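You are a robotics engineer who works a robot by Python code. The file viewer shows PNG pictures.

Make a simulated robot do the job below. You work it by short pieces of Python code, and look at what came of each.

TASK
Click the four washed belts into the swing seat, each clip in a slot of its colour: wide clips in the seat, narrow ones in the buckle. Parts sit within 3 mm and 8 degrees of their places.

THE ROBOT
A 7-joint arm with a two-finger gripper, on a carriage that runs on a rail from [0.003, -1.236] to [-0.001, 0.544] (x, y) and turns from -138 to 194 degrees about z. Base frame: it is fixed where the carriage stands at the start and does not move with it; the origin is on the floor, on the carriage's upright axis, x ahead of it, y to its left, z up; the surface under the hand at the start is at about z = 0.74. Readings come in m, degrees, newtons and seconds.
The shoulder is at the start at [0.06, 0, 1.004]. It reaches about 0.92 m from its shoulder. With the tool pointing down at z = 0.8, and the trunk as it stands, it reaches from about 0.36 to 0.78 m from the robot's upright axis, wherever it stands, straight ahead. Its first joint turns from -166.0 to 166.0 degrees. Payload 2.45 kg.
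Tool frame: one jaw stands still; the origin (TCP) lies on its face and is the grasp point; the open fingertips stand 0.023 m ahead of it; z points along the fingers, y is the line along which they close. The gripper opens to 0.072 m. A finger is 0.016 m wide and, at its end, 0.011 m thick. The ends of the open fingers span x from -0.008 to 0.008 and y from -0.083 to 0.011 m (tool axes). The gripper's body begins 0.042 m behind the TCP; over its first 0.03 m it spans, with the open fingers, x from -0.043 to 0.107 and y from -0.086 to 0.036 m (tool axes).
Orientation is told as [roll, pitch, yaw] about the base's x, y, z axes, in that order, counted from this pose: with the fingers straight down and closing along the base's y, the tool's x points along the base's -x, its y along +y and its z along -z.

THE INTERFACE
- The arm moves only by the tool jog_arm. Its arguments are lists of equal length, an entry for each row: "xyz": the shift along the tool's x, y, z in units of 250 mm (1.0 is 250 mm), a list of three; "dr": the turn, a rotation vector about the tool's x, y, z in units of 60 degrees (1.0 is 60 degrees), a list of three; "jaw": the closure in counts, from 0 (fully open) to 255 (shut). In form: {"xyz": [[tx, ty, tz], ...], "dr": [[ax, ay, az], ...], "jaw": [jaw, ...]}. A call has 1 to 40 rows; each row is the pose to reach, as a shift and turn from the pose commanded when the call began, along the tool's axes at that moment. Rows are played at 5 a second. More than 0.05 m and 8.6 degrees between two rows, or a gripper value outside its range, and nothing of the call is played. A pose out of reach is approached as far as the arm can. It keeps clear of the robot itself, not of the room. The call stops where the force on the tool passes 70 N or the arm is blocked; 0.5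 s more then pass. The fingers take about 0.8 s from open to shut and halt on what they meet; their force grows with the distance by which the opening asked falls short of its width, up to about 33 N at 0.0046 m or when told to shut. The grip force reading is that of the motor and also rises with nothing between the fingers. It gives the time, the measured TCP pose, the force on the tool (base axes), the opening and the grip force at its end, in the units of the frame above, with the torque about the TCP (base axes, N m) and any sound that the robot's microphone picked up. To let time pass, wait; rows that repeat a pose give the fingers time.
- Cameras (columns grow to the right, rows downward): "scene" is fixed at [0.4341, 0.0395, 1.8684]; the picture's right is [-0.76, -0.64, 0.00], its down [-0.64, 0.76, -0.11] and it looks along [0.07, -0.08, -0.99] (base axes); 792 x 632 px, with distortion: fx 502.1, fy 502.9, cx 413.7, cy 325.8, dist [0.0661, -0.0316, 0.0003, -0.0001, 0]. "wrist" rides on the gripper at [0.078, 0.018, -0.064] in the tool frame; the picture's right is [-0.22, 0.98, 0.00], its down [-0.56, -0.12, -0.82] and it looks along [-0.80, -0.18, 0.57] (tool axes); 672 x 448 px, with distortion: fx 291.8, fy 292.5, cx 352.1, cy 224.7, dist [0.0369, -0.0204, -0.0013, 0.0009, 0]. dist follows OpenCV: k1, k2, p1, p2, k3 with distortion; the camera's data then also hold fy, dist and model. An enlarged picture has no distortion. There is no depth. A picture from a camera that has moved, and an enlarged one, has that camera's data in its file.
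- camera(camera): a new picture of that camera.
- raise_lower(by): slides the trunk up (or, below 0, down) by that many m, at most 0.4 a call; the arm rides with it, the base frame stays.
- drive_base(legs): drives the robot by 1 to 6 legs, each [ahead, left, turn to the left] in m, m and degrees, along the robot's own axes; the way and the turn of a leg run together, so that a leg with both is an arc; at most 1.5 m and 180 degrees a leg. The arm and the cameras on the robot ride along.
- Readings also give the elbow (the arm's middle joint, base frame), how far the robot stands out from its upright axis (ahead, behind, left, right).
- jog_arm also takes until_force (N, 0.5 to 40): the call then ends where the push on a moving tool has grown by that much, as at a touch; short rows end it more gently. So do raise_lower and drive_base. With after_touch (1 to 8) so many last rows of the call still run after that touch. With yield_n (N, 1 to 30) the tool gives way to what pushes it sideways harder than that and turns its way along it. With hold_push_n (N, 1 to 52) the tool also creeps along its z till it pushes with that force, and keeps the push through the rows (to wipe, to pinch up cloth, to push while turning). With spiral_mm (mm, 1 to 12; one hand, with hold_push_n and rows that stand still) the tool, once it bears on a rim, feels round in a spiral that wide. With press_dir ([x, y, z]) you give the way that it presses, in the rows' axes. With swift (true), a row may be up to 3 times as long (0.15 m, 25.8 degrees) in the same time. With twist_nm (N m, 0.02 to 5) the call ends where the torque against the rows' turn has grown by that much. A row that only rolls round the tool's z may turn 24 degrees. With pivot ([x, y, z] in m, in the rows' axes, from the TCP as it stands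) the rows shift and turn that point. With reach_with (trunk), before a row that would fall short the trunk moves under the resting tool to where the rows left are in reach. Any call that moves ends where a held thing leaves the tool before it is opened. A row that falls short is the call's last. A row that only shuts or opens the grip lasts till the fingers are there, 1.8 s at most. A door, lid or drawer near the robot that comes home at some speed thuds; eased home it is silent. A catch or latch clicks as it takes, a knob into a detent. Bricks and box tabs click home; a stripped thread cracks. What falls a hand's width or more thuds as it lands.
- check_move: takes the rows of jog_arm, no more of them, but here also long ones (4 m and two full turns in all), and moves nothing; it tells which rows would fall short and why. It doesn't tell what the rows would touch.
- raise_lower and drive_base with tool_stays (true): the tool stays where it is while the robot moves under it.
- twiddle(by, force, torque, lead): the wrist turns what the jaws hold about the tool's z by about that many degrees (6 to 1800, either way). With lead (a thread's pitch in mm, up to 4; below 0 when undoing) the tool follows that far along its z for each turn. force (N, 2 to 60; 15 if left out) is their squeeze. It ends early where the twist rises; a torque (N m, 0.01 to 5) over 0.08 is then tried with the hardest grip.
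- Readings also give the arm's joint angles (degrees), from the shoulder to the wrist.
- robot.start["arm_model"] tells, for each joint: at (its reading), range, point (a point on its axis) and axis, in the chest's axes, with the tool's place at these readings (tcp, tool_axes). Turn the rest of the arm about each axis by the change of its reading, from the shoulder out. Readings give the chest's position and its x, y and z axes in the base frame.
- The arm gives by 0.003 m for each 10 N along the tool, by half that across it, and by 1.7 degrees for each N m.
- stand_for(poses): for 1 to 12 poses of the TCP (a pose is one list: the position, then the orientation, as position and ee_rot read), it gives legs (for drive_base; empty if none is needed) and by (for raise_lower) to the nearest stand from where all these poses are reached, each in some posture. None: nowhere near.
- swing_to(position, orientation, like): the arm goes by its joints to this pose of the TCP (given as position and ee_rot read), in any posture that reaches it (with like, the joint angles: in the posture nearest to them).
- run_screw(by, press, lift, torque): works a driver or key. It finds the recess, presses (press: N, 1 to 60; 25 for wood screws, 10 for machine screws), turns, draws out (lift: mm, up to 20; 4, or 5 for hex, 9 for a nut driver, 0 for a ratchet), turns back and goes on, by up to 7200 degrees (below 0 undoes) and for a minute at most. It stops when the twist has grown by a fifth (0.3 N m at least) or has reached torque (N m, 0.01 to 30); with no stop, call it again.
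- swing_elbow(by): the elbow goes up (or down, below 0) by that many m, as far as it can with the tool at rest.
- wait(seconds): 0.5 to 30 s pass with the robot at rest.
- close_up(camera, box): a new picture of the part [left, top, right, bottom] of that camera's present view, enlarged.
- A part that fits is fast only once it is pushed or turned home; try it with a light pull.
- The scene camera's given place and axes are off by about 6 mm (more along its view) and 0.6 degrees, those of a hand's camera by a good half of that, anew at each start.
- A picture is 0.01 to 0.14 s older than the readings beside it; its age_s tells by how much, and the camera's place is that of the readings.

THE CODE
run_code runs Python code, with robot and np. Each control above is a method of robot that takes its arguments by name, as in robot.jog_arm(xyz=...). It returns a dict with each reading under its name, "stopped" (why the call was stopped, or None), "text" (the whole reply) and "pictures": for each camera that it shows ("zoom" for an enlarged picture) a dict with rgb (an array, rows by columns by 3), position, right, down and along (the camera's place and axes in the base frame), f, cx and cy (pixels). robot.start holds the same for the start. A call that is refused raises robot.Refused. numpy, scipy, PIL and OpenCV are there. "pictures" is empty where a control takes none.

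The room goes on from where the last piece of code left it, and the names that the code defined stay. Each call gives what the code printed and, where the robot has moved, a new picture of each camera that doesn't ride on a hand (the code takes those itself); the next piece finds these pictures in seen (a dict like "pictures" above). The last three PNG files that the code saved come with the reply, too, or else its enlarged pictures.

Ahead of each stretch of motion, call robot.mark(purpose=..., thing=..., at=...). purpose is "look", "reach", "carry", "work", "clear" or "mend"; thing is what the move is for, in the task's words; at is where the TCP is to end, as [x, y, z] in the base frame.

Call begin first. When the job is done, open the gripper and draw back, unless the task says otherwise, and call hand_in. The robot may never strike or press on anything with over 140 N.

Request:
begin()

```text
The code runs in /workdir/runs/start0.
time_s: 0.0
position: [0.3832, -0.418, 1.0694]
ee_rot: [-0.1, 0.0, 0.0]
ft_force: [0.0, 0.6, -0.4]
moment: [0.0, 0.05, 0.01]
finger_gap: 0.0718
finger_force: 0.0
joint angles: [67.6, 28.4, 23.0, 87.1, -34.0, 79.0, -64.9]
elbow: [0.1582, -0.2028, 1.3453]
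trunk travel left (down, up): [-0.487, 0.103]
robot x, y, heading: [-0.0001, -0.0039, -0.3]
stands out: [0.447, 0.228, 0.754, 1.446]
chest position: [0.0007, 0.0003, 1.0045]
chest axes: [[1.0, 0.0, 0.0], [0.0, 1.0, 0.0], [0.0, 0.0, 1.0]]
at 0 s; pictures: scene
```

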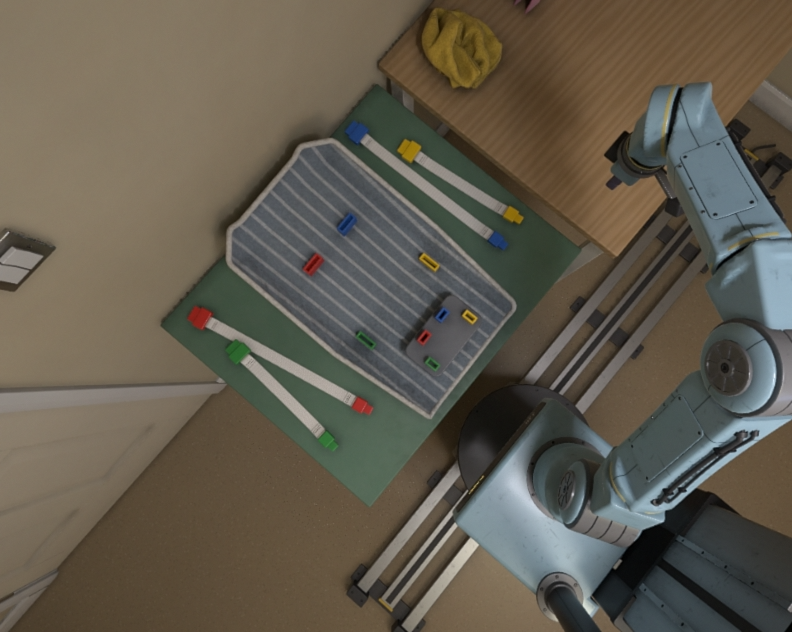

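```python
print(robot.start.keys())
for k,v in robot.start.items():
    if k not in('pictures',): print(k,v)
p=robot.start['pictures']['scene']
print({k:v for k,v in p.items() if k!='rgb'})
from PIL import Image
def zoom(cam,box,name):
    r=robot.close_up(camera=cam,box=box)
    p=r['pictures']['zoom']
    Image.fromarray(p['rgb']).save(name)
    print(name,p['rgb'].shape,{k:v for k,v in p.items() if k!='rgb'})
    return p
z0=zoom('scene',[150,70,600,510],'z0.png')
z1=zoom('scene',[380,270,512,390],'z1.png')
z2=zoom('scene',[325,105,457,210],'z2.png')
```

```text
dict_keys(['stopped', 'text', 'time_s', 'position', 'ee_rot', 'ft_force', 'moment', 'finger_gap', 'finger_force', 'joint angles', 'elbow', 'trunk travel left (down, up)', 'robot x, y, heading', 'stands out', 'chest position', 'chest axes', 'pictures', 'arm_model'])
stopped None
text time_s: 0.0
position: [0.3832, -0.418, 1.0694]
ee_rot: [-0.1, 0.0, 0.0]
ft_force: [0.0, 0.6, -0.4]
moment: [0.0, 0.05, 0.01]
finger_gap: 0.0718
finger_force: 0.0
joint angles: [67.6, 28.4, 23.0, 87.1, -34.0, 79.0, -64.9]
elbow: [0.1582, -0.2028, 1.3453]
trunk travel left (down, up): [-0.487, 0.103]
robot x, y, heading: [-0.0001, -0.0039, -0.3]
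stands out: [0.447, 0.228, 0.754, 1.446]
chest position: [0.0007, 0.0003, 1.0045]
chest axes: [[1.0, 0.0, 0.0], [0.0, 1.0, 0.0], [0.0, 0.0, 1.0]]
time_s 0.0
position [0.3832, -0.418, 1.0694]
ee_rot [-0.1, 0.0, 0.0]
ft_force [0.0, 0.6, -0.4]
moment [0.0, 0.05, 0.01]
finger_gap 0.0718
finger_force 0.0
joint angles [67.6, 28.4, 23.0, 87.1, -34.0, 79.0, -64.9]
elbow [0.1582, -0.2028, 1.3453]
trunk travel left (down, up) [-0.487, 0.103]
robot x, y, heading [-0.0001, -0.0039, -0.3]
stands out [0.447, 0.228, 0.754, 1.446]
chest position [0.0007, 0.0003, 1.0045]
chest axes [[1.0, 0.0, 0.0], [0.0, 1.0, 0.0], [0.0, 0.0, 1.0]]
arm_model {'at': [67.61, 28.39, 22.97, 87.12, -34.05, 79.0, -64.95], 'range': [[-164.0, 164.0], [-84.0, 118.0], [-147.0, 147.0], [2.0, 147.0], [-164.0, 164.0], [-164.0, 164.0], [-172.0, 172.0]], 'point': [[0.06, 0.0, -0.1684], [0.06, 0.0, 0.0], [0.0821, -0.0535, 0.1071], [0.1591, -0.2014, 0.3403], [0.235, -0.2815, 0.334], [0.3844, -0.4185, 0.2474], [0.3844, -0.4185, 0.1774]], 'axis': [[0.0, 0.0, -1.0], [0.9246, 0.3809, 0.0], [0.1811, -0.4396, 0.8798], [0.7205, 0.6681, 0.1855], [0.6776, -0.6216, -0.393], [0.7845, 0.3667, -0.5001], [0.0001, -0.0002, -1.0]], 'slides': [False, False, False, False, False, False, False], 'tcp': [0.3844, -0.4185, 0.0658], 'tool_axes': [[-1.0, -0.0001, -0.0001], [-0.0001, 1.0, -0.0002], [0.0001, -0.0002, -1.0]]}
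{'position': array([0.4341, 0.0395, 1.8684]), 'right': array([-0.7647, -0.6444,  0.    ]), 'down': array([-0.6407,  0.7604, -0.1064]), 'along': array([ 0.0686, -0.0814, -0.9943]), 'f': 502.1, 'cx': 413.7, 'cy': 325.8, 'fy': 502.9, 'dist': array([ 0.0661, -0.0316,  0.0003, -0.0001,  0.    ]), 'model': 'radial', 'age_s': 0.03}
z0.png (632, 792, 3) {'position': array([0.4341, 0.0395, 1.8684]), 'right': array([-0.7647, -0.6444,  0.    ]), 'down': array([-0.6407,  0.7604, -0.1064]), 'along': array([ 0.0686, -0.0814, -0.9943]), 'f': 731.4, 'cx': 450.4, 'cy': 366.7, 'age_s': 0.03}
z1.png (632, 792, 3) {'position': array([0.4341, 0.0395, 1.8684]), 'right': array([-0.7647, -0.6444,  0.    ]), 'down': array([-0.6407,  0.7604, -0.1064]), 'along': array([ 0.0686, -0.0814, -0.9943]), 'f': 2653.3, 'cx': 225.8, 'cy': 293.9, 'age_s': 0.03}
z2.png (632, 792, 3) {'position': array([0.4341, 0.0395, 1.8684]), 'right': array([-0.7647, -0.6444,  0.    ]), 'down': array([-0.6407,  0.7604, -0.1064]), 'along': array([ 0.0686, -0.0814, -0.9943]), 'f': 3026.3, 'cx': 531.9, 'cy': 1319.7, 'age_s': 0.03}
at 0 s; pictures: z0.png, z1.png, z2.png
```

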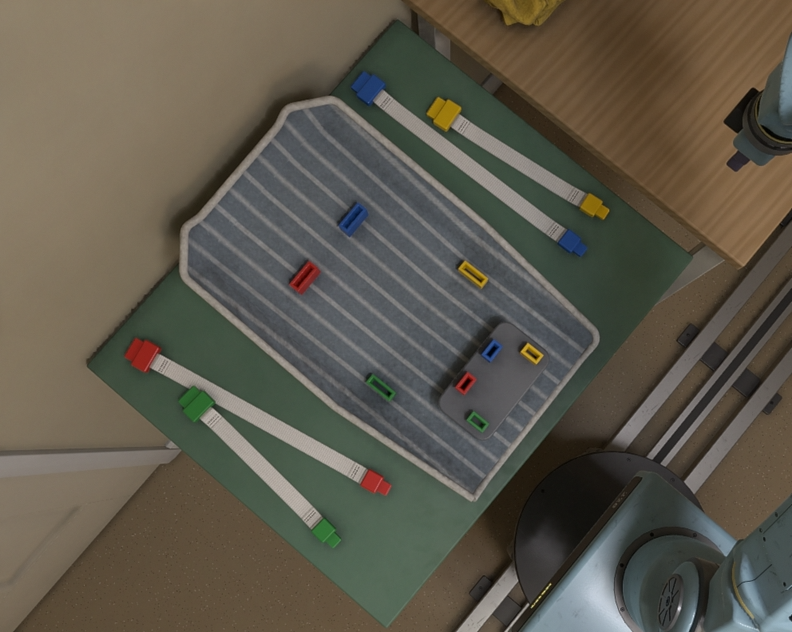

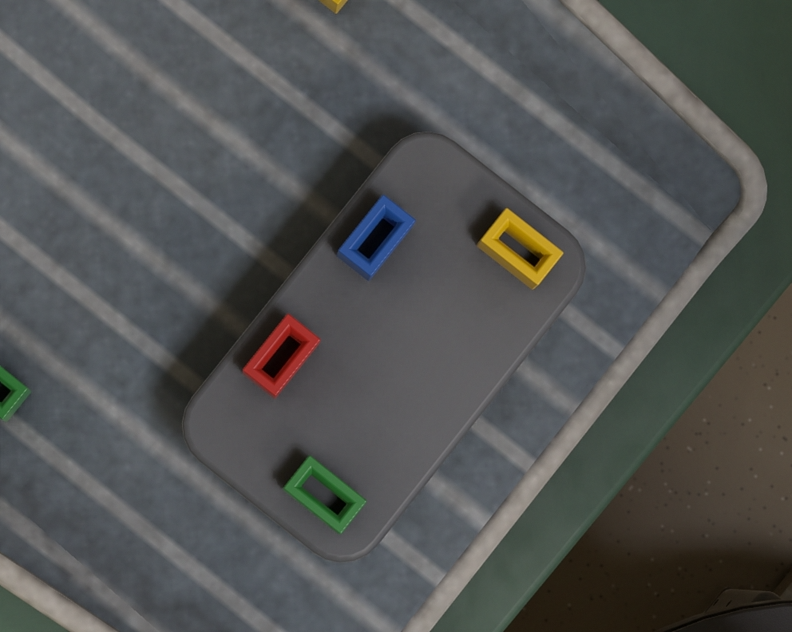

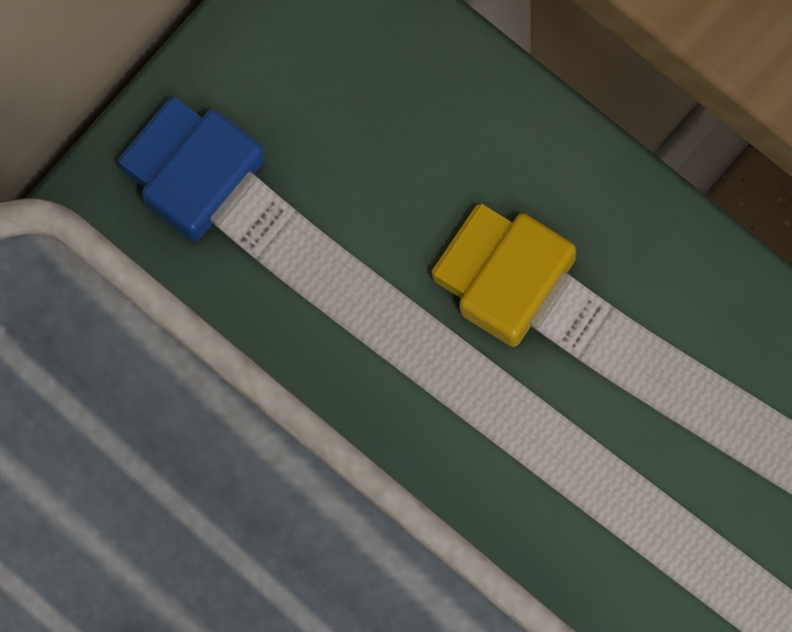

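```python
z3=zoom('scene',[170,290,302,395],'z3.png')
z4=zoom('scene',[285,370,417,475],'z4.png')
z5=zoom('scene',[410,180,542,285],'z5.png')
```

```text
z3.png (632, 792, 3) {'position': array([0.4341, 0.0395, 1.8684]), 'right': array([-0.7647, -0.6444,  0.    ]), 'down': array([-0.6407,  0.7604, -0.1064]), 'along': array([ 0.0686, -0.0814, -0.9943]), 'f': 3040.9, 'cx': 1460.5, 'cy': 215.8, 'age_s': 0.03}
z4.png (632, 792, 3) {'position': array([0.4341, 0.0395, 1.8684]), 'right': array([-0.7647, -0.6444,  0.    ]), 'down': array([-0.6407,  0.7604, -0.1064]), 'along': array([ 0.0686, -0.0814, -0.9943]), 'f': 3028.1, 'cx': 772.3, 'cy': -262.9, 'age_s': 0.03}
z5.png (632, 792, 3) {'position': array([0.4341, 0.0395, 1.8684]), 'right': array([-0.7647, -0.6444,  0.    ]), 'down': array([-0.6407,  0.7604, -0.1064]), 'along': array([ 0.0686, -0.0814, -0.9943]), 'f': 3026.3, 'cx': 22.0, 'cy': 874.8, 'age_s': 0.03}
at 0 s; pictures: z3.png, z4.png, z5.png
```

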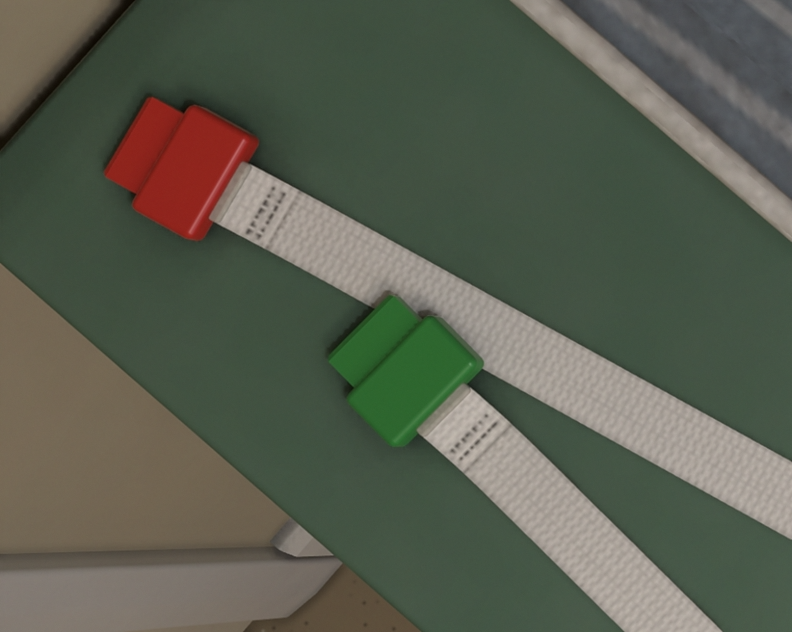

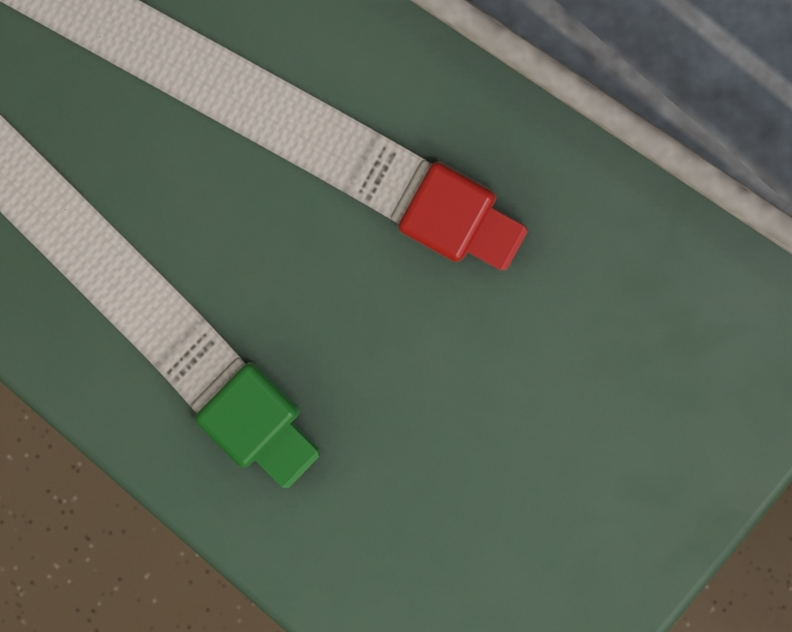

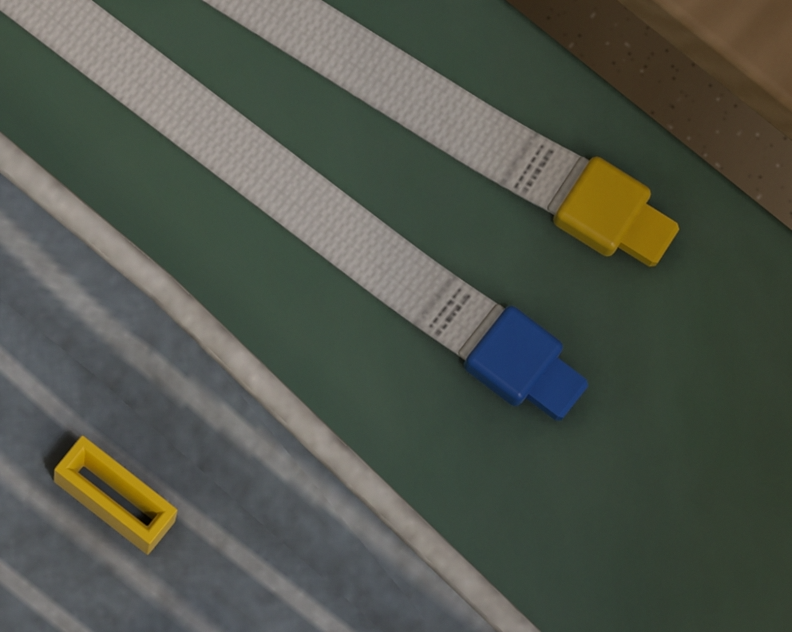

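```python
z6=zoom('scene',[265,190,397,295],'z6.png')
z7=zoom('scene',[335,245,467,355],'z7.png')
r=robot.camera(camera='wrist'); w0=r['pictures']['wrist']
Image.fromarray(w0['rgb']).save('w0.png'); print({k:v for k,v in w0.items() if k!='rgb'})
```

```text
z6.png (632, 792, 3) {'position': array([0.4341, 0.0395, 1.8684]), 'right': array([-0.7647, -0.6444,  0.    ]), 'down': array([-0.6407,  0.7604, -0.1064]), 'along': array([ 0.0686, -0.0814, -0.9943]), 'f': 3030.0, 'cx': 892.3, 'cy': 815.7, 'age_s': 0.03}
z7.png (632, 792, 3) {'position': array([0.4341, 0.0395, 1.8684]), 'right': array([-0.7647, -0.6444,  0.    ]), 'down': array([-0.6407,  0.7604, -0.1064]), 'along': array([ 0.0686, -0.0814, -0.9943]), 'f': 2893.9, 'cx': 468.8, 'cy': 464.4, 'age_s': 0.03}
{'position': array([ 0.3068, -0.401 ,  1.1352]), 'right': array([ 0.2188,  0.9758, -0.0011]), 'down': array([ 0.5594, -0.1245,  0.8195]), 'along': array([ 0.7995, -0.1799, -0.5731]), 'f': 291.8, 'cx': 352.1, 'cy': 224.7, 'fy': 292.5, 'dist': array([ 0.0369, -0.0204, -0.0013,  0.0009,  0.    ]), 'model': 'radial', 'age_s': 0.038}
at 0 s; pictures: z6.png, z7.png, w0.png
```

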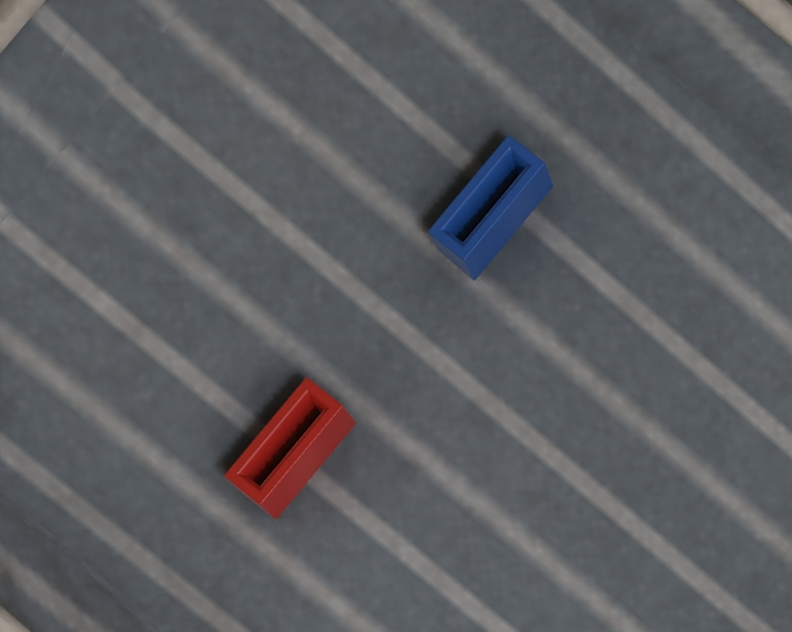

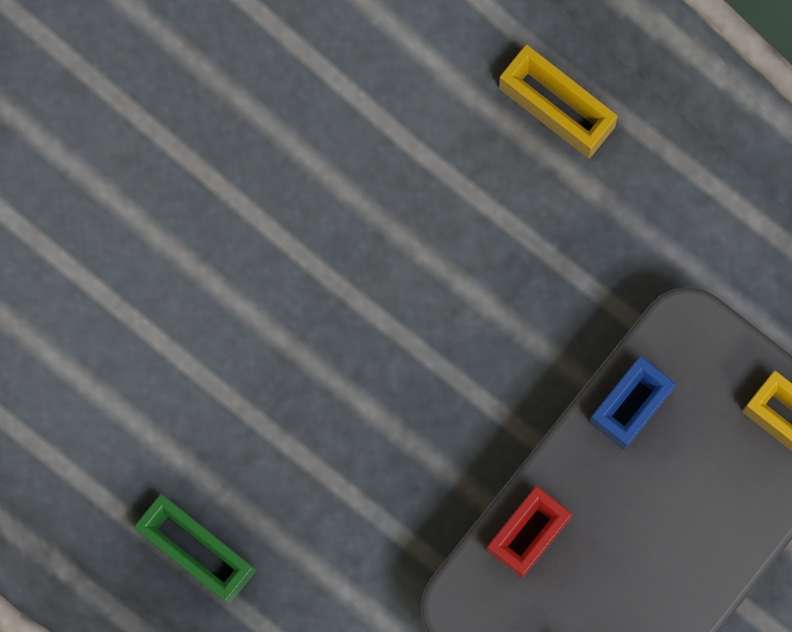

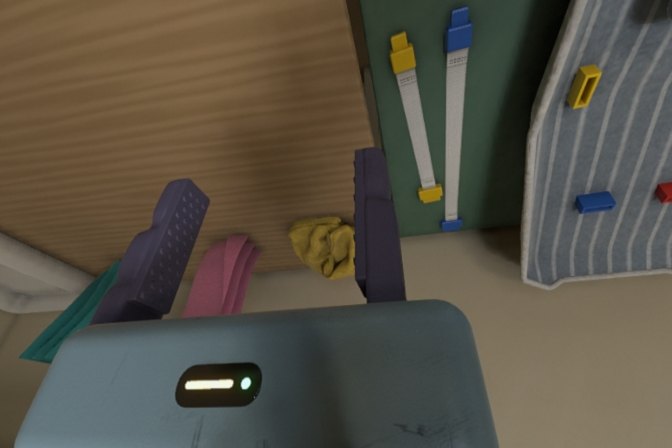

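```python
w1=zoom('wrist',[370,0,500,90],'w1.png')
w2=zoom('wrist',[385,165,497,240],'w2.png')
w3=zoom('wrist',[530,50,672,225],'w3.png')
```

```text
w1.png (448, 672, 3) {'position': array([ 0.3068, -0.401 ,  1.1352]), 'right': array([ 0.2188,  0.9758, -0.0011]), 'down': array([ 0.5594, -0.1245,  0.8195]), 'along': array([ 0.7995, -0.1799, -0.5731]), 'f': 1484.6, 'cx': -79.1, 'cy': 1121.0, 'age_s': 0.038}
w2.png (448, 672, 3) {'position': array([ 0.3068, -0.401 ,  1.1352]), 'right': array([ 0.2188,  0.9758, -0.0011]), 'down': array([ 0.5594, -0.1245,  0.8195]), 'along': array([ 0.7995, -0.1799, -0.5731]), 'f': 1751.0, 'cx': -193.5, 'cy': 356.1, 'age_s': 0.038}
w3.png (448, 672, 3) {'position': array([ 0.3068, -0.401 ,  1.1352]), 'right': array([ 0.2188,  0.9758, -0.0011]), 'down': array([ 0.5594, -0.1245,  0.8195]), 'along': array([ 0.7995, -0.1799, -0.5731]), 'f': 759.0, 'cx': -266.6, 'cy': 446.1, 'age_s': 0.038}
at 0 s; pictures: w1.png, w2.png, w3.png
```

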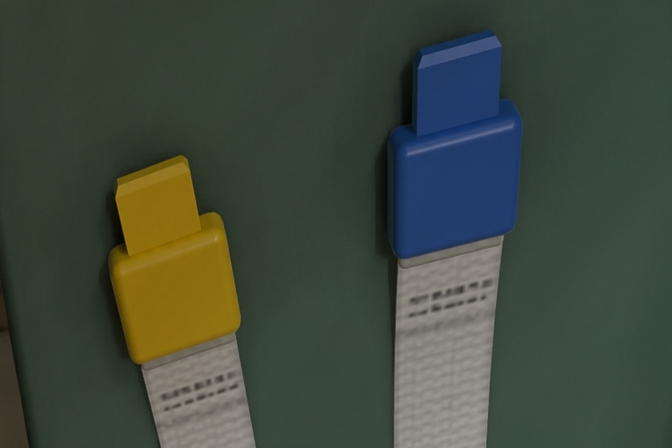

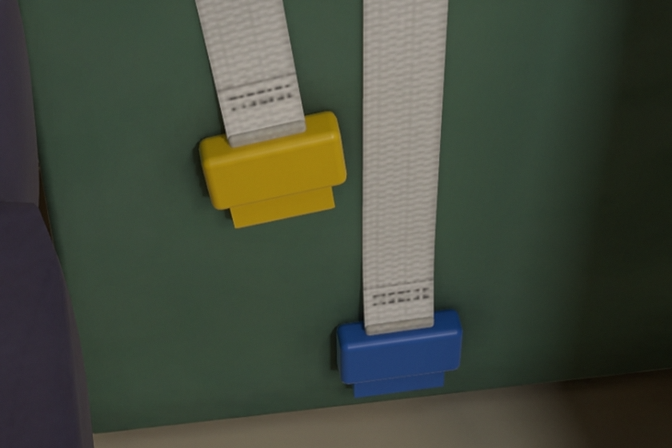

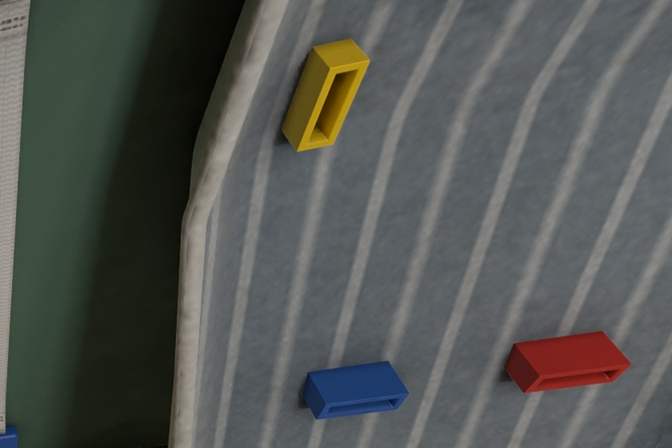

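```python
import cv2
from scipy.spatial.transform import Rotation as Rot
np.set_printoptions(precision=4,suppress=True)
def ray(p,uv):
    u,v=uv
    if 'dist' in p:
        K=np.array([[p['f'],0,p['cx']],[0,p['fy'],p['cy']],[0,0,1]])
        x,y=cv2.undistortPoints(np.array([[[u,v]]],float),K,p['dist'])[0,0]
    else: x,y=(u-p['cx'])/p['f'],(v-p['cy'])/p['f']
    d=p['along']+p['right']*x+p['down']*y
    return np.array(p['position']),d/np.linalg.norm(d)
def proj(p,X):
    X=np.atleast_2d(X)-p['position']
    c=np.stack([X@p['right'],X@p['down'],X@p['along']],1)
    if 'dist' in p:
        K=np.array([[p['f'],0,p['cx']],[0,p['fy'],p['cy']],[0,0,1]])
        return cv2.projectPoints(c,np.zeros(3),np.zeros(3),K,p['dist'])[0][:,0]
    return np.stack([p['cx']+p['f']*c[:,0]/c[:,2],p['cy']+p['f']*c[:,1]/c[:,2]],1)
def tri(*obs):
    A=np.zeros((3,3));b=np.zeros(3);rs=[]
    for p,uv in obs:
        o,d=ray(p,uv);M=np.eye(3)-np.outer(d,d);A+=M;b+=M@o;rs.append((o,M))
    X=np.linalg.solve(A,b)
    return X,[round(float(np.linalg.norm(M@(X-o))),4) for o,M in rs]
def onz(p,uv,z):
    o,d=ray(p,uv);return o+d*(z-o[2])/d[2]
print('blue n body top',tri((z5,(513,355)),(w1,(460,190))))
print('yel n body top',tri((z5,(603,205)),(w1,(179,295))))
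print('yel w body top',tri((z2,(518,279)),(w2,(274,170))))
print('blue w body top',tri((z2,(203,175)),(w2,(401,355))))
for nm,a,b in [('y',(526,46),(299,151)),('y',(500,76),(333,145)),('y',(591,152),(370,62)),('y',(616,117),(331,68))]:
    print(nm,tri((z7,a),(w3,b)))
for nm,a,b in [('b',(510,136),(316,419)),('b',(430,232),(397,409)),('b',(465,261),(408,394)),('b',(546,164),(325,404)),
               ('r',(307,378),(526,392)),('r',(226,475),(613,382)),('r',(261,505),(630,365)),('r',(342,406),(541,375))]:
    print(nm,tri((z6,a),(w3,b)))
```

```text
blue n body top (array([ 0.4925, -0.3166,  0.7612]), [0.0045, 0.0045])
yel n body top (array([ 0.5031, -0.3829,  0.7596]), [0.0052, 0.0052])
yel w body top (array([ 0.7711, -0.3508,  0.7551]), [0.0052, 0.0052])
blue w body top (array([ 0.8907, -0.3044,  0.7552]), [0.0053, 0.0053])
y (array([ 0.5898, -0.1801,  0.8013]), [0.0044, 0.0044])
y (array([ 0.5899, -0.165 ,  0.8012]), [0.0044, 0.0044])
y (array([ 0.5459, -0.1656,  0.8017]), [0.0032, 0.0032])
y (array([ 0.5466, -0.1814,  0.801 ]), [0.0042, 0.0042])
b (array([ 0.7536, -0.1355,  0.8541]), [0.0045, 0.0045])
b (array([ 0.752 , -0.0922,  0.8546]), [0.0045, 0.0045])
b (array([ 0.7365, -0.0926,  0.8547]), [0.0039, 0.0039])
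b (array([ 0.7377, -0.1361,  0.8542]), [0.0043, 0.0043])
r (array([ 0.7501, -0.0265,  0.8548]), [0.0047, 0.0047])
r (array([0.7491, 0.0161, 0.8553]), [0.0042, 0.0042])
r (array([0.7337, 0.0158, 0.8548]), [0.0036, 0.0036])
r (array([ 0.7347, -0.027 ,  0.8544]), [0.0046, 0.0046])
at 0 s; pictures: none, as the robot has not moved
```

```python
z8=zoom('scene',[580,90,712,200],'z8.png')
w4=zoom('wrist',[420,0,672,300],'w4.png')
w5=zoom('wrist',[80,120,440,330],'w5.png')
```

```text
z8.png (632, 792, 3) {'position': array([0.4341, 0.0395, 1.8684]), 'right': array([-0.7647, -0.6444,  0.    ]), 'down': array([-0.6407,  0.7604, -0.1064]), 'along': array([ 0.0686, -0.0814, -0.9943]), 'f': 2931.0, 'cx': -934.0, 'cy': 1350.7, 'age_s': 0.03}
w4.png (448, 672, 3) {'position': array([ 0.3068, -0.401 ,  1.1352]), 'right': array([ 0.2188,  0.9758, -0.0011]), 'down': array([ 0.5594, -0.1245,  0.8195]), 'along': array([ 0.7995, -0.1799, -0.5731]), 'f': 439.8, 'cx': 128.1, 'cy': 335.0, 'age_s': 0.038}
w5.png (448, 672, 3) {'position': array([ 0.3068, -0.401 ,  1.1352]), 'right': array([ 0.2188,  0.9758, -0.0011]), 'down': array([ 0.5594, -0.1245,  0.8195]), 'along': array([ 0.7995, -0.1799, -0.5731]), 'f': 550.6, 'cx': 506.7, 'cy': 223.0, 'age_s': 0.038}
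at 0 s; pictures: z8.png, w4.png, w5.png
```

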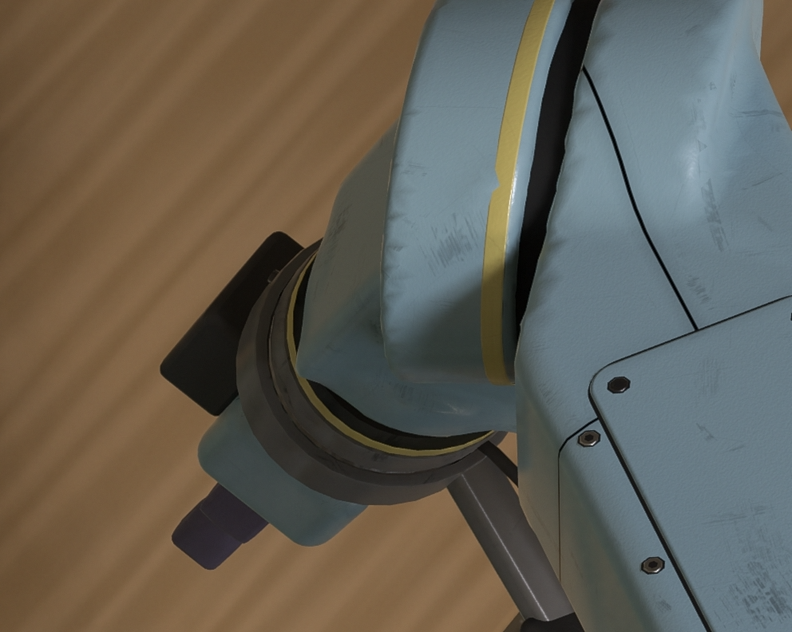

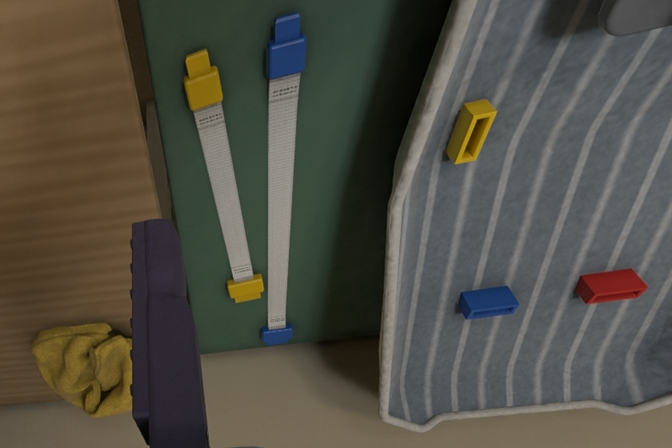

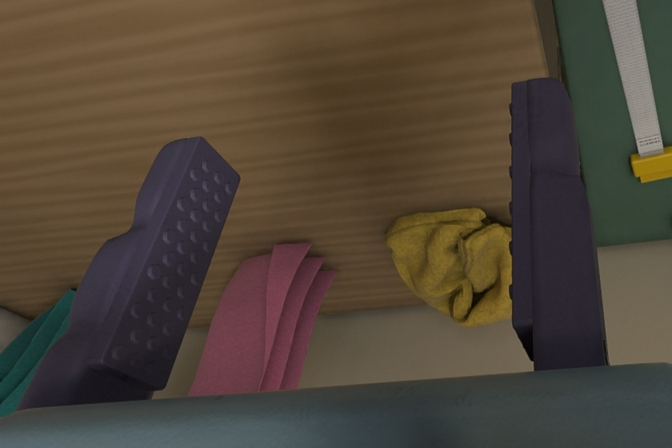

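```python
s0=robot.start['pictures']['scene']
def curve_tri(pA,uv,pB,poly):
    # point uv in A, on polyline in B
    o,d=ray(pA,uv);best=None
    ts=np.linspace(0.2,1.6,2801);P=o+ts[:,None]*d
    ok=(P[:,2]>0.6)&(P[:,2]<1.05);P=P[ok]
    q=proj(pB,P);poly=np.array(poly,float);D=np.full(len(q),1e9)
    for a,b in zip(poly[:-1],poly[1:]):
        t=np.clip(((q-a)@(b-a))/((b-a)@(b-a)),0,1);D=np.minimum(D,np.linalg.norm(q-a-t[:,None]*(b-a),axis=1))
    i=D.argmin();return P[i],round(D[i],1)
print('wood edge')
for uv in [(346,0),(360,70),(376,145)]: print(curve_tri(w0,uv,s0,[(378,65),(500,165),(615,255)]))
print('green corners z=.74',[onz(s0,uv,.74) for uv in [(374,85),(581,246),(370,506),(162,323)]])
rimR=[(333,100),(400,150),(470,210),(520,258),(596,335)]
print('rim')
for uv in [(465,0),(440,70),(415,140),(397,195),(390,260),(386,340),(384,415)]: print(curve_tri(w4,uv,z0,rimR))
print('rim top')
for uv in [(425,425),(470,412),(540,408),(600,405)]: print(curve_tri(w4,uv,z0,[(333,100),(288,107),(278,130),(205,213),(184,229)]))
print('buckle corner',curve_tri(w4,(612,31),z7,[(620,340),(660,298),(690,290),(720,297),(792,352)]))
print('wall foot',onz(w2,(300,410),.74),onz(w2,(550,382),.74))
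for nm,uv in [('b',(376,236)),('r',(281,354)),('y',(521,247)),('g',(325,494))]:
    print(nm,onz(z1,uv,.83),onz(z1,uv,.85))
for uv in [(596,335),(474,497),(330,405),(184,275),(184,229)]:print(onz(z0,uv,.80))
```

```text
wood edge
(array([ 0.4009, -0.4279,  0.8342]), np.float64(0.0))
(array([ 0.4612, -0.4278,  0.8334]), np.float64(0.0))
(array([ 0.5578, -0.4261,  0.8351]), np.float64(0.0))
green corners z=.74 [array([ 0.9494, -0.4273,  0.74  ]), array([ 0.338 , -0.4385,  0.74  ]), array([0.3324, 0.3066, 0.74  ]), array([0.9452, 0.3039, 0.74  ])]
rim
(array([ 0.4498, -0.226 ,  0.8186]), np.float64(0.0))
(array([ 0.4876, -0.2291,  0.8226]), np.float64(0.0))
(array([ 0.5349, -0.2328,  0.8273]), np.float64(0.0))
(array([ 0.581 , -0.2353,  0.8322]), np.float64(0.0))
(array([ 0.6366, -0.234 ,  0.8532]), np.float64(0.0))
(array([ 0.721 , -0.2277,  0.885 ]), np.float64(0.1))
(array([ 0.8302, -0.2151,  0.9191]), np.float64(0.0))
rim top
(array([ 0.8941, -0.1502,  0.9105]), np.float64(0.1))
(array([ 0.8945, -0.0944,  0.8982]), np.float64(0.0))
(array([ 0.892 , -0.0206,  0.9016]), np.float64(0.0))
(array([0.8969, 0.0441, 0.9021]), np.float64(0.1))
buckle corner (array([ 0.4941, -0.1201,  0.8082]), np.float64(0.1))
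wall foot [ 0.9401 -0.3352  0.74  ] [ 0.9408 -0.2373  0.74  ]
b [ 0.4752 -0.1013  0.83  ] [ 0.4744 -0.0986  0.85  ]
r [ 0.4739 -0.0413  0.83  ] [ 0.4731 -0.0398  0.85  ]
y [ 0.4287 -0.1348  0.83  ] [ 0.4288 -0.1314  0.85  ]
g [ 0.4255 -0.0104  0.83  ] [ 0.4257 -0.0094  0.85  ]
[ 0.3738 -0.2224  0.8   ]
[0.3601 0.0746 0.8   ]
[0.6061 0.1084 0.8   ]
[0.8997 0.1026 0.8   ]
[0.947  0.0506 0.8   ]
at 0 s; pictures: none, as the robot has not moved
```

```python
from scipy.optimize import least_squares
AM=robot.start['arm_model']
Q0=np.array(AM['at']);PT=np.array(AM['point']);AX=np.array(AM['axis']);AX/=np.linalg.norm(AX,axis=1)[:,None]
RG=np.array(AM['range'])
def fk(q,chest=(0,0,1.004),full=False):
    R=np.eye(3);t=np.zeros(3);pts=[];axs=[]
    for i in range(7):
        pts.append(R@PT[i]+t+chest);axs.append(R@AX[i])
        Ri=Rot.from_rotvec(AX[i]*np.radians(q[i]-Q0[i])).as_matrix()
        t=t+R@(PT[i]-Ri@PT[i]);R=R@Ri
    p=R@np.array(AM['tcp'])+t+chest;Rt=R@np.array(AM['tool_axes']).T
    return (p,Rt,np.array(pts),np.array(axs)) if full else (p,Rt)
R0=np.diag([-1.,1,-1])
def R_of(rpy): return Rot.from_euler('xyz',rpy,degrees=True).as_matrix()@R0
def rpy_of(R): return Rot.from_matrix(R@R0.T).as_euler('xyz',degrees=True)
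def Rcam(az,tilt):
    # az: heading of the camera side (tool +x); tilt>0: fingers lean toward that heading (camera up)
    h=np.array([np.cos(np.radians(az)),np.sin(np.radians(az)),0]);u=np.array([0,0,1.]);a=np.radians(tilt)
    z=h*np.sin(a)-u*np.cos(a);x=h*np.cos(a)+u*np.sin(a)
    return np.stack([x,np.cross(z,x),z],1)
def ik(p,R,q,chest,it=60):
    q=np.array(q,float)
    for _ in range(it):
        pp,RR,pts,axs=fk(q,chest,True)
        e=np.r_[p-pp,0.3*Rot.from_matrix(R@RR.T).as_rotvec()]
        if np.linalg.norm(e)<1e-5:break
        J=np.r_[np.cross(axs,pp-pts).T,0.3*axs.T]
        q+=np.degrees(J.T@np.linalg.solve(J@J.T+1e-4*np.eye(6),e*min(1,0.05/np.linalg.norm(e))))
    return q,np.linalg.norm(e)
ch=np.array([0,-0.2,1.004])
q=Q0.copy()
for y in np.linspace(0,-0.2,5): q,e=ik(np.array([.3844,-.4185,1.07]),R0,q,np.array([0,y,1.004]))
print('after drive',q); qd=q.copy()
for sgn in (1,-1):
    q=qd.copy()
    for s in np.linspace(0,1,21):
        q,e=ik(np.array([.3844,-.4185,1.07])*(1-s)+s*np.array([.873,-.324,.763]),Rcam(180+sgn*180*s,48*s),q,ch)
    print(sgn,q.round(0),e)
    for s in np.linspace(0,1,21):
        q,e=ik(np.array([.873,-.324,.763])*(1-s)+s*np.array([.745,-.134,.89]),Rcam(0,48*(1-s)),q,ch)
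    print(' ins',q.round(0),e)
print(robot.stand_for(poses=[[.873,-.324,.763,*rpy_of(Rcam(0,48))],[.745,-.134,.89,*rpy_of(Rcam(0,0))]]))
```

```text
after drive [ 60.0824   9.9696  29.6029 114.7996 -24.0108  66.4477 -45.763 ]
1 [  25.   84.   43.   48.  -83.   19. -151.] 5.287564801797219e-06
 ins [  10.   67.   44.   52.  -67.   88. -181.] 4.200846347111409e-06
-1 [ 11.  79.   1.  48.  48.  11. 120.] 1.2843120931677552e-06
 ins [-19.  65. -36.  52.   9.  85. 145.] 3.983804085588928e-06
{'stopped': None, 'text': 'legs: [[0.0006, -0.2225, 0.0]]\nby: 0.0', 'legs': [[0.0006, -0.2225, 0.0]], 'by': 0.0, 'pictures': {}}
at 0 s; pictures: scene
```

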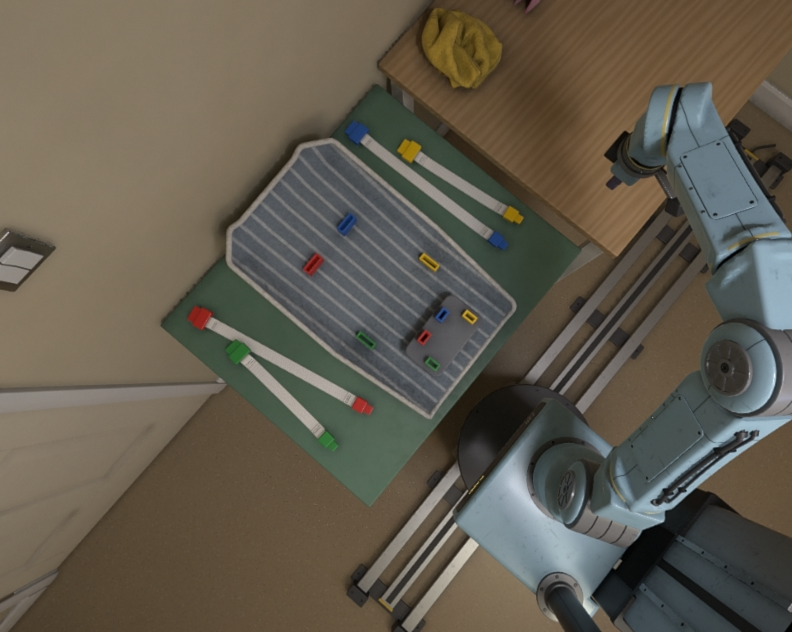

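```python
z9=zoom('scene',[580,60,792,280],'z9.png')
im=z9['rgb'].copy()
pp,RR,pts,axs=fk(Q0,full=True)
def line(im,p,P,c,closed=False,th=1):
    q=proj(p,np.array(P));cv2.polylines(im,[np.round(q*16).astype(np.int32)],closed,c,th,cv2.LINE_AA,4)
W=pts[5]
line(im,z9,[pts[3],pts[4],W,pp],(255,0,0))
line(im,z9,[W,W+axs[5]*0.1],(0,255,0))
def circ(c,n,r):
    a=np.cross(n,[.3,.5,.8]);a/=np.linalg.norm(a);b=np.cross(n,a);t=np.linspace(0,2*np.pi,40)[:,None]
    return c+r*(a*np.cos(t)+b*np.sin(t))
line(im,z9,circ(W+axs[5]*0.04,axs[5],0.045),(0,255,0))
line(im,z9,circ(pp+[0,0,.095],axs[6],0.04),(255,255,0))
for zz in(-.042,-.072):
    line(im,z9,[pp+RR@np.array([x,y,zz]) for x,y in[(-.043,-.086),(-.043,.036),(.107,.036),(.107,-.086)]],(255,0,255),True)
line(im,z9,[pp+RR@np.array([x,y,.023]) for x,y in[(-.008,0),(-.008,.011),(.008,.011),(.008,0)]],(255,255,255),True)
Image.fromarray(im).resize((1188,948)).save('z9.png')
for q in ([11,79,1,48,48,11,120],[-19,65,-36,52,9,85,145]):
    pp,RR,pts,axs=fk(q,ch,True);print(pts[3:],axs[4:])
```

```text
z9.png (632, 792, 3) {'position': array([0.4341, 0.0395, 1.8684]), 'right': array([-0.7647, -0.6444,  0.    ]), 'down': array([-0.6407,  0.7604, -0.1064]), 'along': array([ 0.0686, -0.0814, -0.9943]), 'f': 1472.1, 'cx': -383.5, 'cy': 763.1, 'age_s': 0.03}
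[[ 0.4584 -0.2768  1.0439]
 [ 0.5624 -0.2961  1.0121]
 [ 0.7358 -0.3269  0.8795]
 [ 0.7875 -0.3268  0.8322]] [[ 0.7864 -0.1396 -0.6017]
 [ 0.8807  0.4179  0.2229]
 [ 0.738   0.0013 -0.6748]]
[[ 0.4275 -0.0973  1.1475]
 [ 0.5379 -0.0954  1.1446]
 [ 0.7436 -0.1325  1.0746]
 [ 0.7434 -0.1331  1.0046]] [[ 0.9331 -0.1686 -0.3176]
 [ 0.4909  0.7076 -0.5082]
 [-0.0038 -0.0087 -1.    ]]
at 0 s; pictures: z9.png
```

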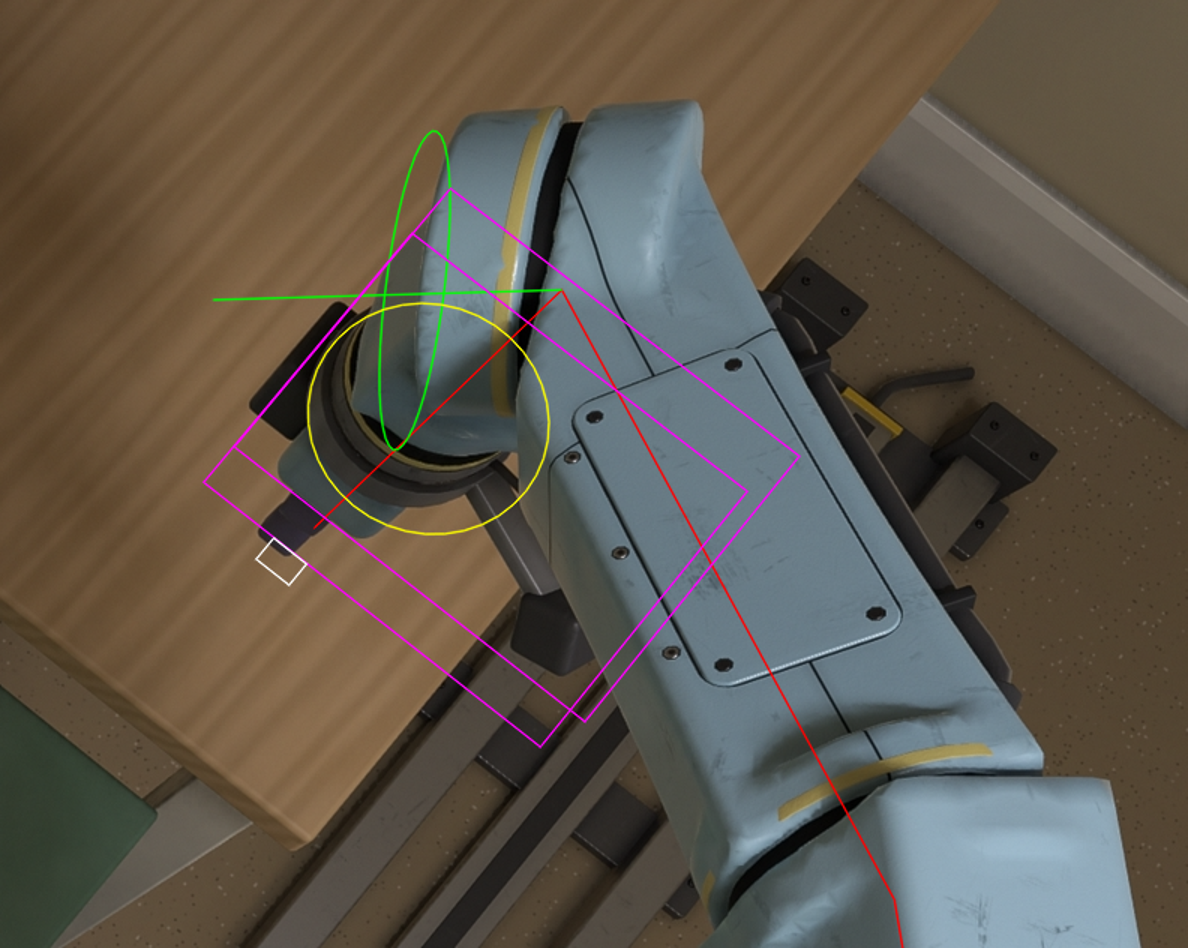

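```python
from scipy.spatial.transform import Slerp, RotationSpline
from scipy.interpolate import PchipInterpolator
S=dict(p=np.array([.3843,-.4185,1.0702]),R=R0.copy(),jaw=0,last=robot.start)
def rows_of(poses):
    xyz=[(S['R'].T@(p-S['p'])/0.25).tolist() for p,R in poses]
    dr=[(Rot.from_matrix(S['R'].T@R).as_rotvec(degrees=True)/60).tolist() for p,R in poses]
    return xyz,dr
def path(wps,v=0.035,w=7.0,ease=True):
    P=np.array([S['p']]+[np.array(x[0],float) for x in wps]);Rs=Rot.from_matrix([S['R']]+[x[1] for x in wps])
    d=[max(np.linalg.norm(P[i+1]-P[i])/v,np.degrees((Rs[i].inv()*Rs[i+1]).magnitude())/w,1e-3) for i in range(len(wps))]
    T=np.r_[0,np.cumsum(d)];f=PchipInterpolator(T,P);g=Slerp(T,Rs)
    tt=np.linspace(0,T[-1],600);pp=f(tt);rr=g(tt)
    ds=np.maximum(np.linalg.norm(np.diff(pp,axis=0),axis=1)/v,np.degrees((rr[:-1].inv()*rr[1:]).magnitude())/w)+1e-9
    s=np.r_[0,np.cumsum(ds)];L=s[-1]
    n=1
    while True:
        st=np.array([min(1,(i+1)/2.5,(n-i)/2.5) if ease else 1 for i in range(n)])
        if st.sum()>=L:break
        n+=1
    t=np.clip(np.interp(np.cumsum(st)/st.sum()*L,s,tt),0,T[-1])
    return [(f(x),g(x).as_matrix()) for x in t]
def brief(r):
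    print('t',r['time_s'],'pos',r['position'],'rot',r['ee_rot'],'F',r['ft_force'],'M',r['moment'],'gap',r['finger_gap'],r['finger_force'],'q',r['joint angles'],'stop',r['stopped'])
    known=('time_s','position','ee_rot','ft_force','moment','finger_gap','finger_force','joint angles','elbow','trunk travel','robot x','stands out','chest')
    for l in r['text'].split('\n'):
        if not l.startswith(known): print('  >',l)
def play(poses,jaw=None,**kw):
    xyz,dr=rows_of(poses)
    if jaw is None: jaw=S['jaw']
    J=[int(jaw)]*len(poses) if np.isscalar(jaw) else [int(j) for j in jaw]
    r=robot.jog_arm(xyz=xyz,dr=dr,jaw=J,**kw)
    S['jaw']=J[-1];S['last']=r;brief(r)
    p,R=poses[-1];dp=np.array(r['position'])-p;da=Rot.from_matrix(R_of(r['ee_rot'])@R.T).as_rotvec(degrees=True)
    print('  off mm',(dp*1e3).round(1),'deg',da.round(2))
    if r['stopped'] or 'hold_push_n' in kw or np.linalg.norm(dp)>0.006:
        S['p']=np.array(r['position']);S['R']=R if np.linalg.norm(da)<1 else R_of(r['ee_rot']);print('  resync')
    else: S['p'],S['R']=np.array(p),R
    return r
def go(wps,jaw=None,v=0.035,w=7.0,**kw): return play(path(wps,v,w),jaw,**kw)
def chk(wps,v=0.035,w=7.0):
    ps=path(wps,v,w);n=len(ps)
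    if n>40: ps=[ps[int(i)] for i in np.linspace(0,n-1,40)]
    xyz,dr=rows_of(ps);print(n,'rows',robot.check_move(xyz=xyz,dr=dr,jaw=[S['jaw']]*len(ps))['text'])
V={}
def cam(name,c='wrist',save=True):
    p=robot.camera(camera=c)['pictures'][c];p['tp']=S['p'].copy();p['tR']=S['R'].copy();V[name]=p
    if save: Image.fromarray(p['rgb']).save(name+'.png')
    return p
def zm(name,box,c='wrist',save=True):
    p=robot.close_up(camera=c,box=[int(round(b)) for b in box])['pictures']['zoom'];p['tp']=S['p'].copy();p['tR']=S['R'].copy();V[name]=p
    if save: Image.fromarray(p['rgb']).save(name+'.png')
    return p
def zat(name,full,X,half=56,c='wrist',save=True):
    u,v=proj(full,X)[0];H,W=full['rgb'].shape[:2];hh=half*H/W
    u=np.clip(u,half,W-half);v=np.clip(v,hh,H-hh)
    return zm(name,[u-half,v-hh,u+half,v+hh],c,save)
robot.mark(purpose='reach',thing='blue belt, wide clip',at=[0.874,-0.324,0.763])
r=robot.drive_base(legs=[[0,-0.225,0]],tool_stays=True);print(r['text'])
chk([([.56,-.35,1.03],Rcam(90,15)),([.66,-.33,.97],Rcam(0,46)),([.80,-.326,.83],Rcam(0,46)),([.874,-.324,.763],Rcam(0,46))])
```

```text
time_s: 5.1
position: [0.3827, -0.4175, 1.0694]
ee_rot: [-0.1, 0.0, 0.1]
ft_force: [-0.1, -0.2, -0.4]
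moment: [0.01, 0.0, 0.01]
finger_gap: 0.0718
finger_force: 0.1
joint angles: [56.4, 7.8, 28.2, 117.3, -22.3, 65.5, -43.8]
elbow: [0.1233, -0.2889, 1.4028]
trunk travel left (down, up): [-0.487, 0.103]
robot x, y, heading: [-0.0008, -0.2283, 0.5]
stands out: [0.448, 0.228, 0.98, 1.22]
chest position: [-0.0003, -0.226, 1.0042]
chest axes: [[1.0, 0.0016, 0.0001], [-0.0016, 1.0, -0.0002], [-0.0001, 0.0002, 1.0]]
37 rows every row is in reach
at 5 s; pictures: scene
```

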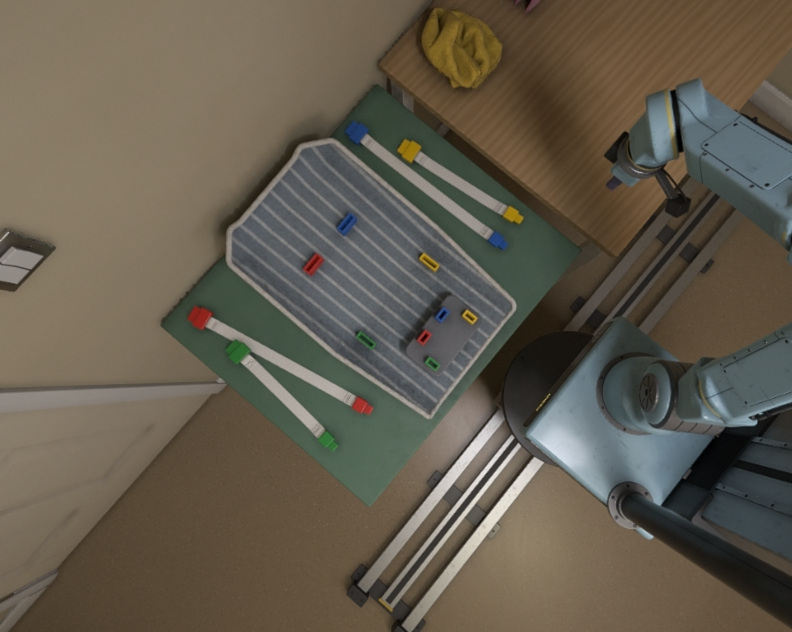

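```python
a0=cam('a0',save=False);print(a0['position'],a0['right'],a0['along'])
r=go([([.50,-.37,1.04],Rcam(90,15)),([.60,-.335,1.0],Rcam(0,46))],jaw=57)
a1=cam('a1');print(S['R'].T@(a1['position']-S['p']),S['R'].T@a1['right'],S['R'].T@a1['along'])
```

```text
[ 0.3066 -0.4002  1.1334] [0.2158 0.9764 0.0005] [ 0.7999 -0.1764 -0.5736]
t 11.4 pos [0.6004, -0.3345, 0.9998] rot [0.0, 45.7, 179.9] F [0.2, -0.7, -0.2] M [-0.02, -0.03, -0.03] gap 0.056 0.0 q [58.3, 36.4, 58.8, 119.2, 70.1, -22.4, 96.6] stop None
  > joints allow a turn about the tool's z of: [80.0, -360.0]
  off mm [ 0.4  0.5 -0.2] deg [ 0.   0.3 -0.1]
[ 0.0797  0.0178 -0.0622] [-0.2206  0.9753 -0.0017] [-0.8014 -0.1802  0.5704]
at 11 s; pictures: scene, a1.png
```

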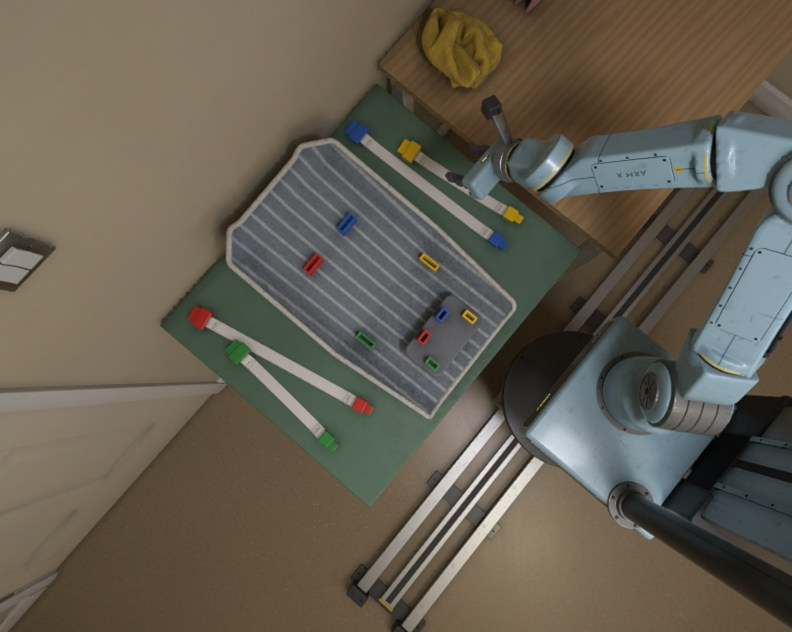

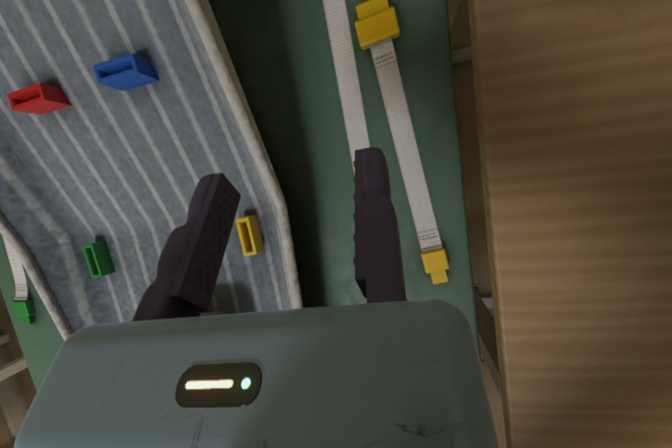

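```python
rr=robot.camera(camera='wrist');print(rr['text']);print(rr['pictures']['wrist']['position'],a1['position'])
for p,r_ in((w0,robot.start),(a1,r)):
    Rm=R_of(r_['ee_rot']);print(Rm.T@(p['position']-r_['position']),Rm.T@p['right'],Rm.T@p['along'])
V.update(z0=z0,z1=z1,z2=z2,z3=z3,z4=z4,z5=z5,z6=z6,z7=z7,z8=z8,w0=w0,w1=w1,w2=w2,w3=w3,w4=w4,w5=w5)
zm('a1y',[194,198,306,272],save=False);zm('a1yw',[322,0,434,75],save=False);zm('a1yn',[380,228,492,303],save=False);zm('a1g',[42,222,154,297],save=False)
zm('a1br',[0,30,168,142],save=False);zm('a1f',[190,120,400,260],save=False)
zm('a1s',[420,90,552,205],'scene')
def mosaic(names,fn,cols=2):
    ims=[V[n]['rgb'] if isinstance(n,str) else n for n in names]
    H=max(i.shape[0] for i in ims);W=max(i.shape[1] for i in ims);rows=-(-len(ims)//cols)
    M=np.zeros((rows*H,cols*W,3),np.uint8)
    for k,i in enumerate(ims):M[k//cols*H:k//cols*H+i.shape[0],k%cols*W:k%cols*W+i.shape[1]]=i
    Image.fromarray(M).save(fn)
mosaic(['a1br','a1y','a1yw','a1yn','a1g','a1f'],'m.png')
```

```text
taken
[ 0.6106 -0.3528  1.1005] [ 0.6106 -0.3528  1.1005]
[ 0.0764  0.0169 -0.0658] [-0.2188  0.9758 -0.0006] [-0.7995 -0.1789  0.5734]
[ 0.0792  0.0183 -0.063 ] [-0.2194  0.9756  0.0006] [-0.7986 -0.1799  0.5743]
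at 11 s; pictures: a1s.png, m.png
```

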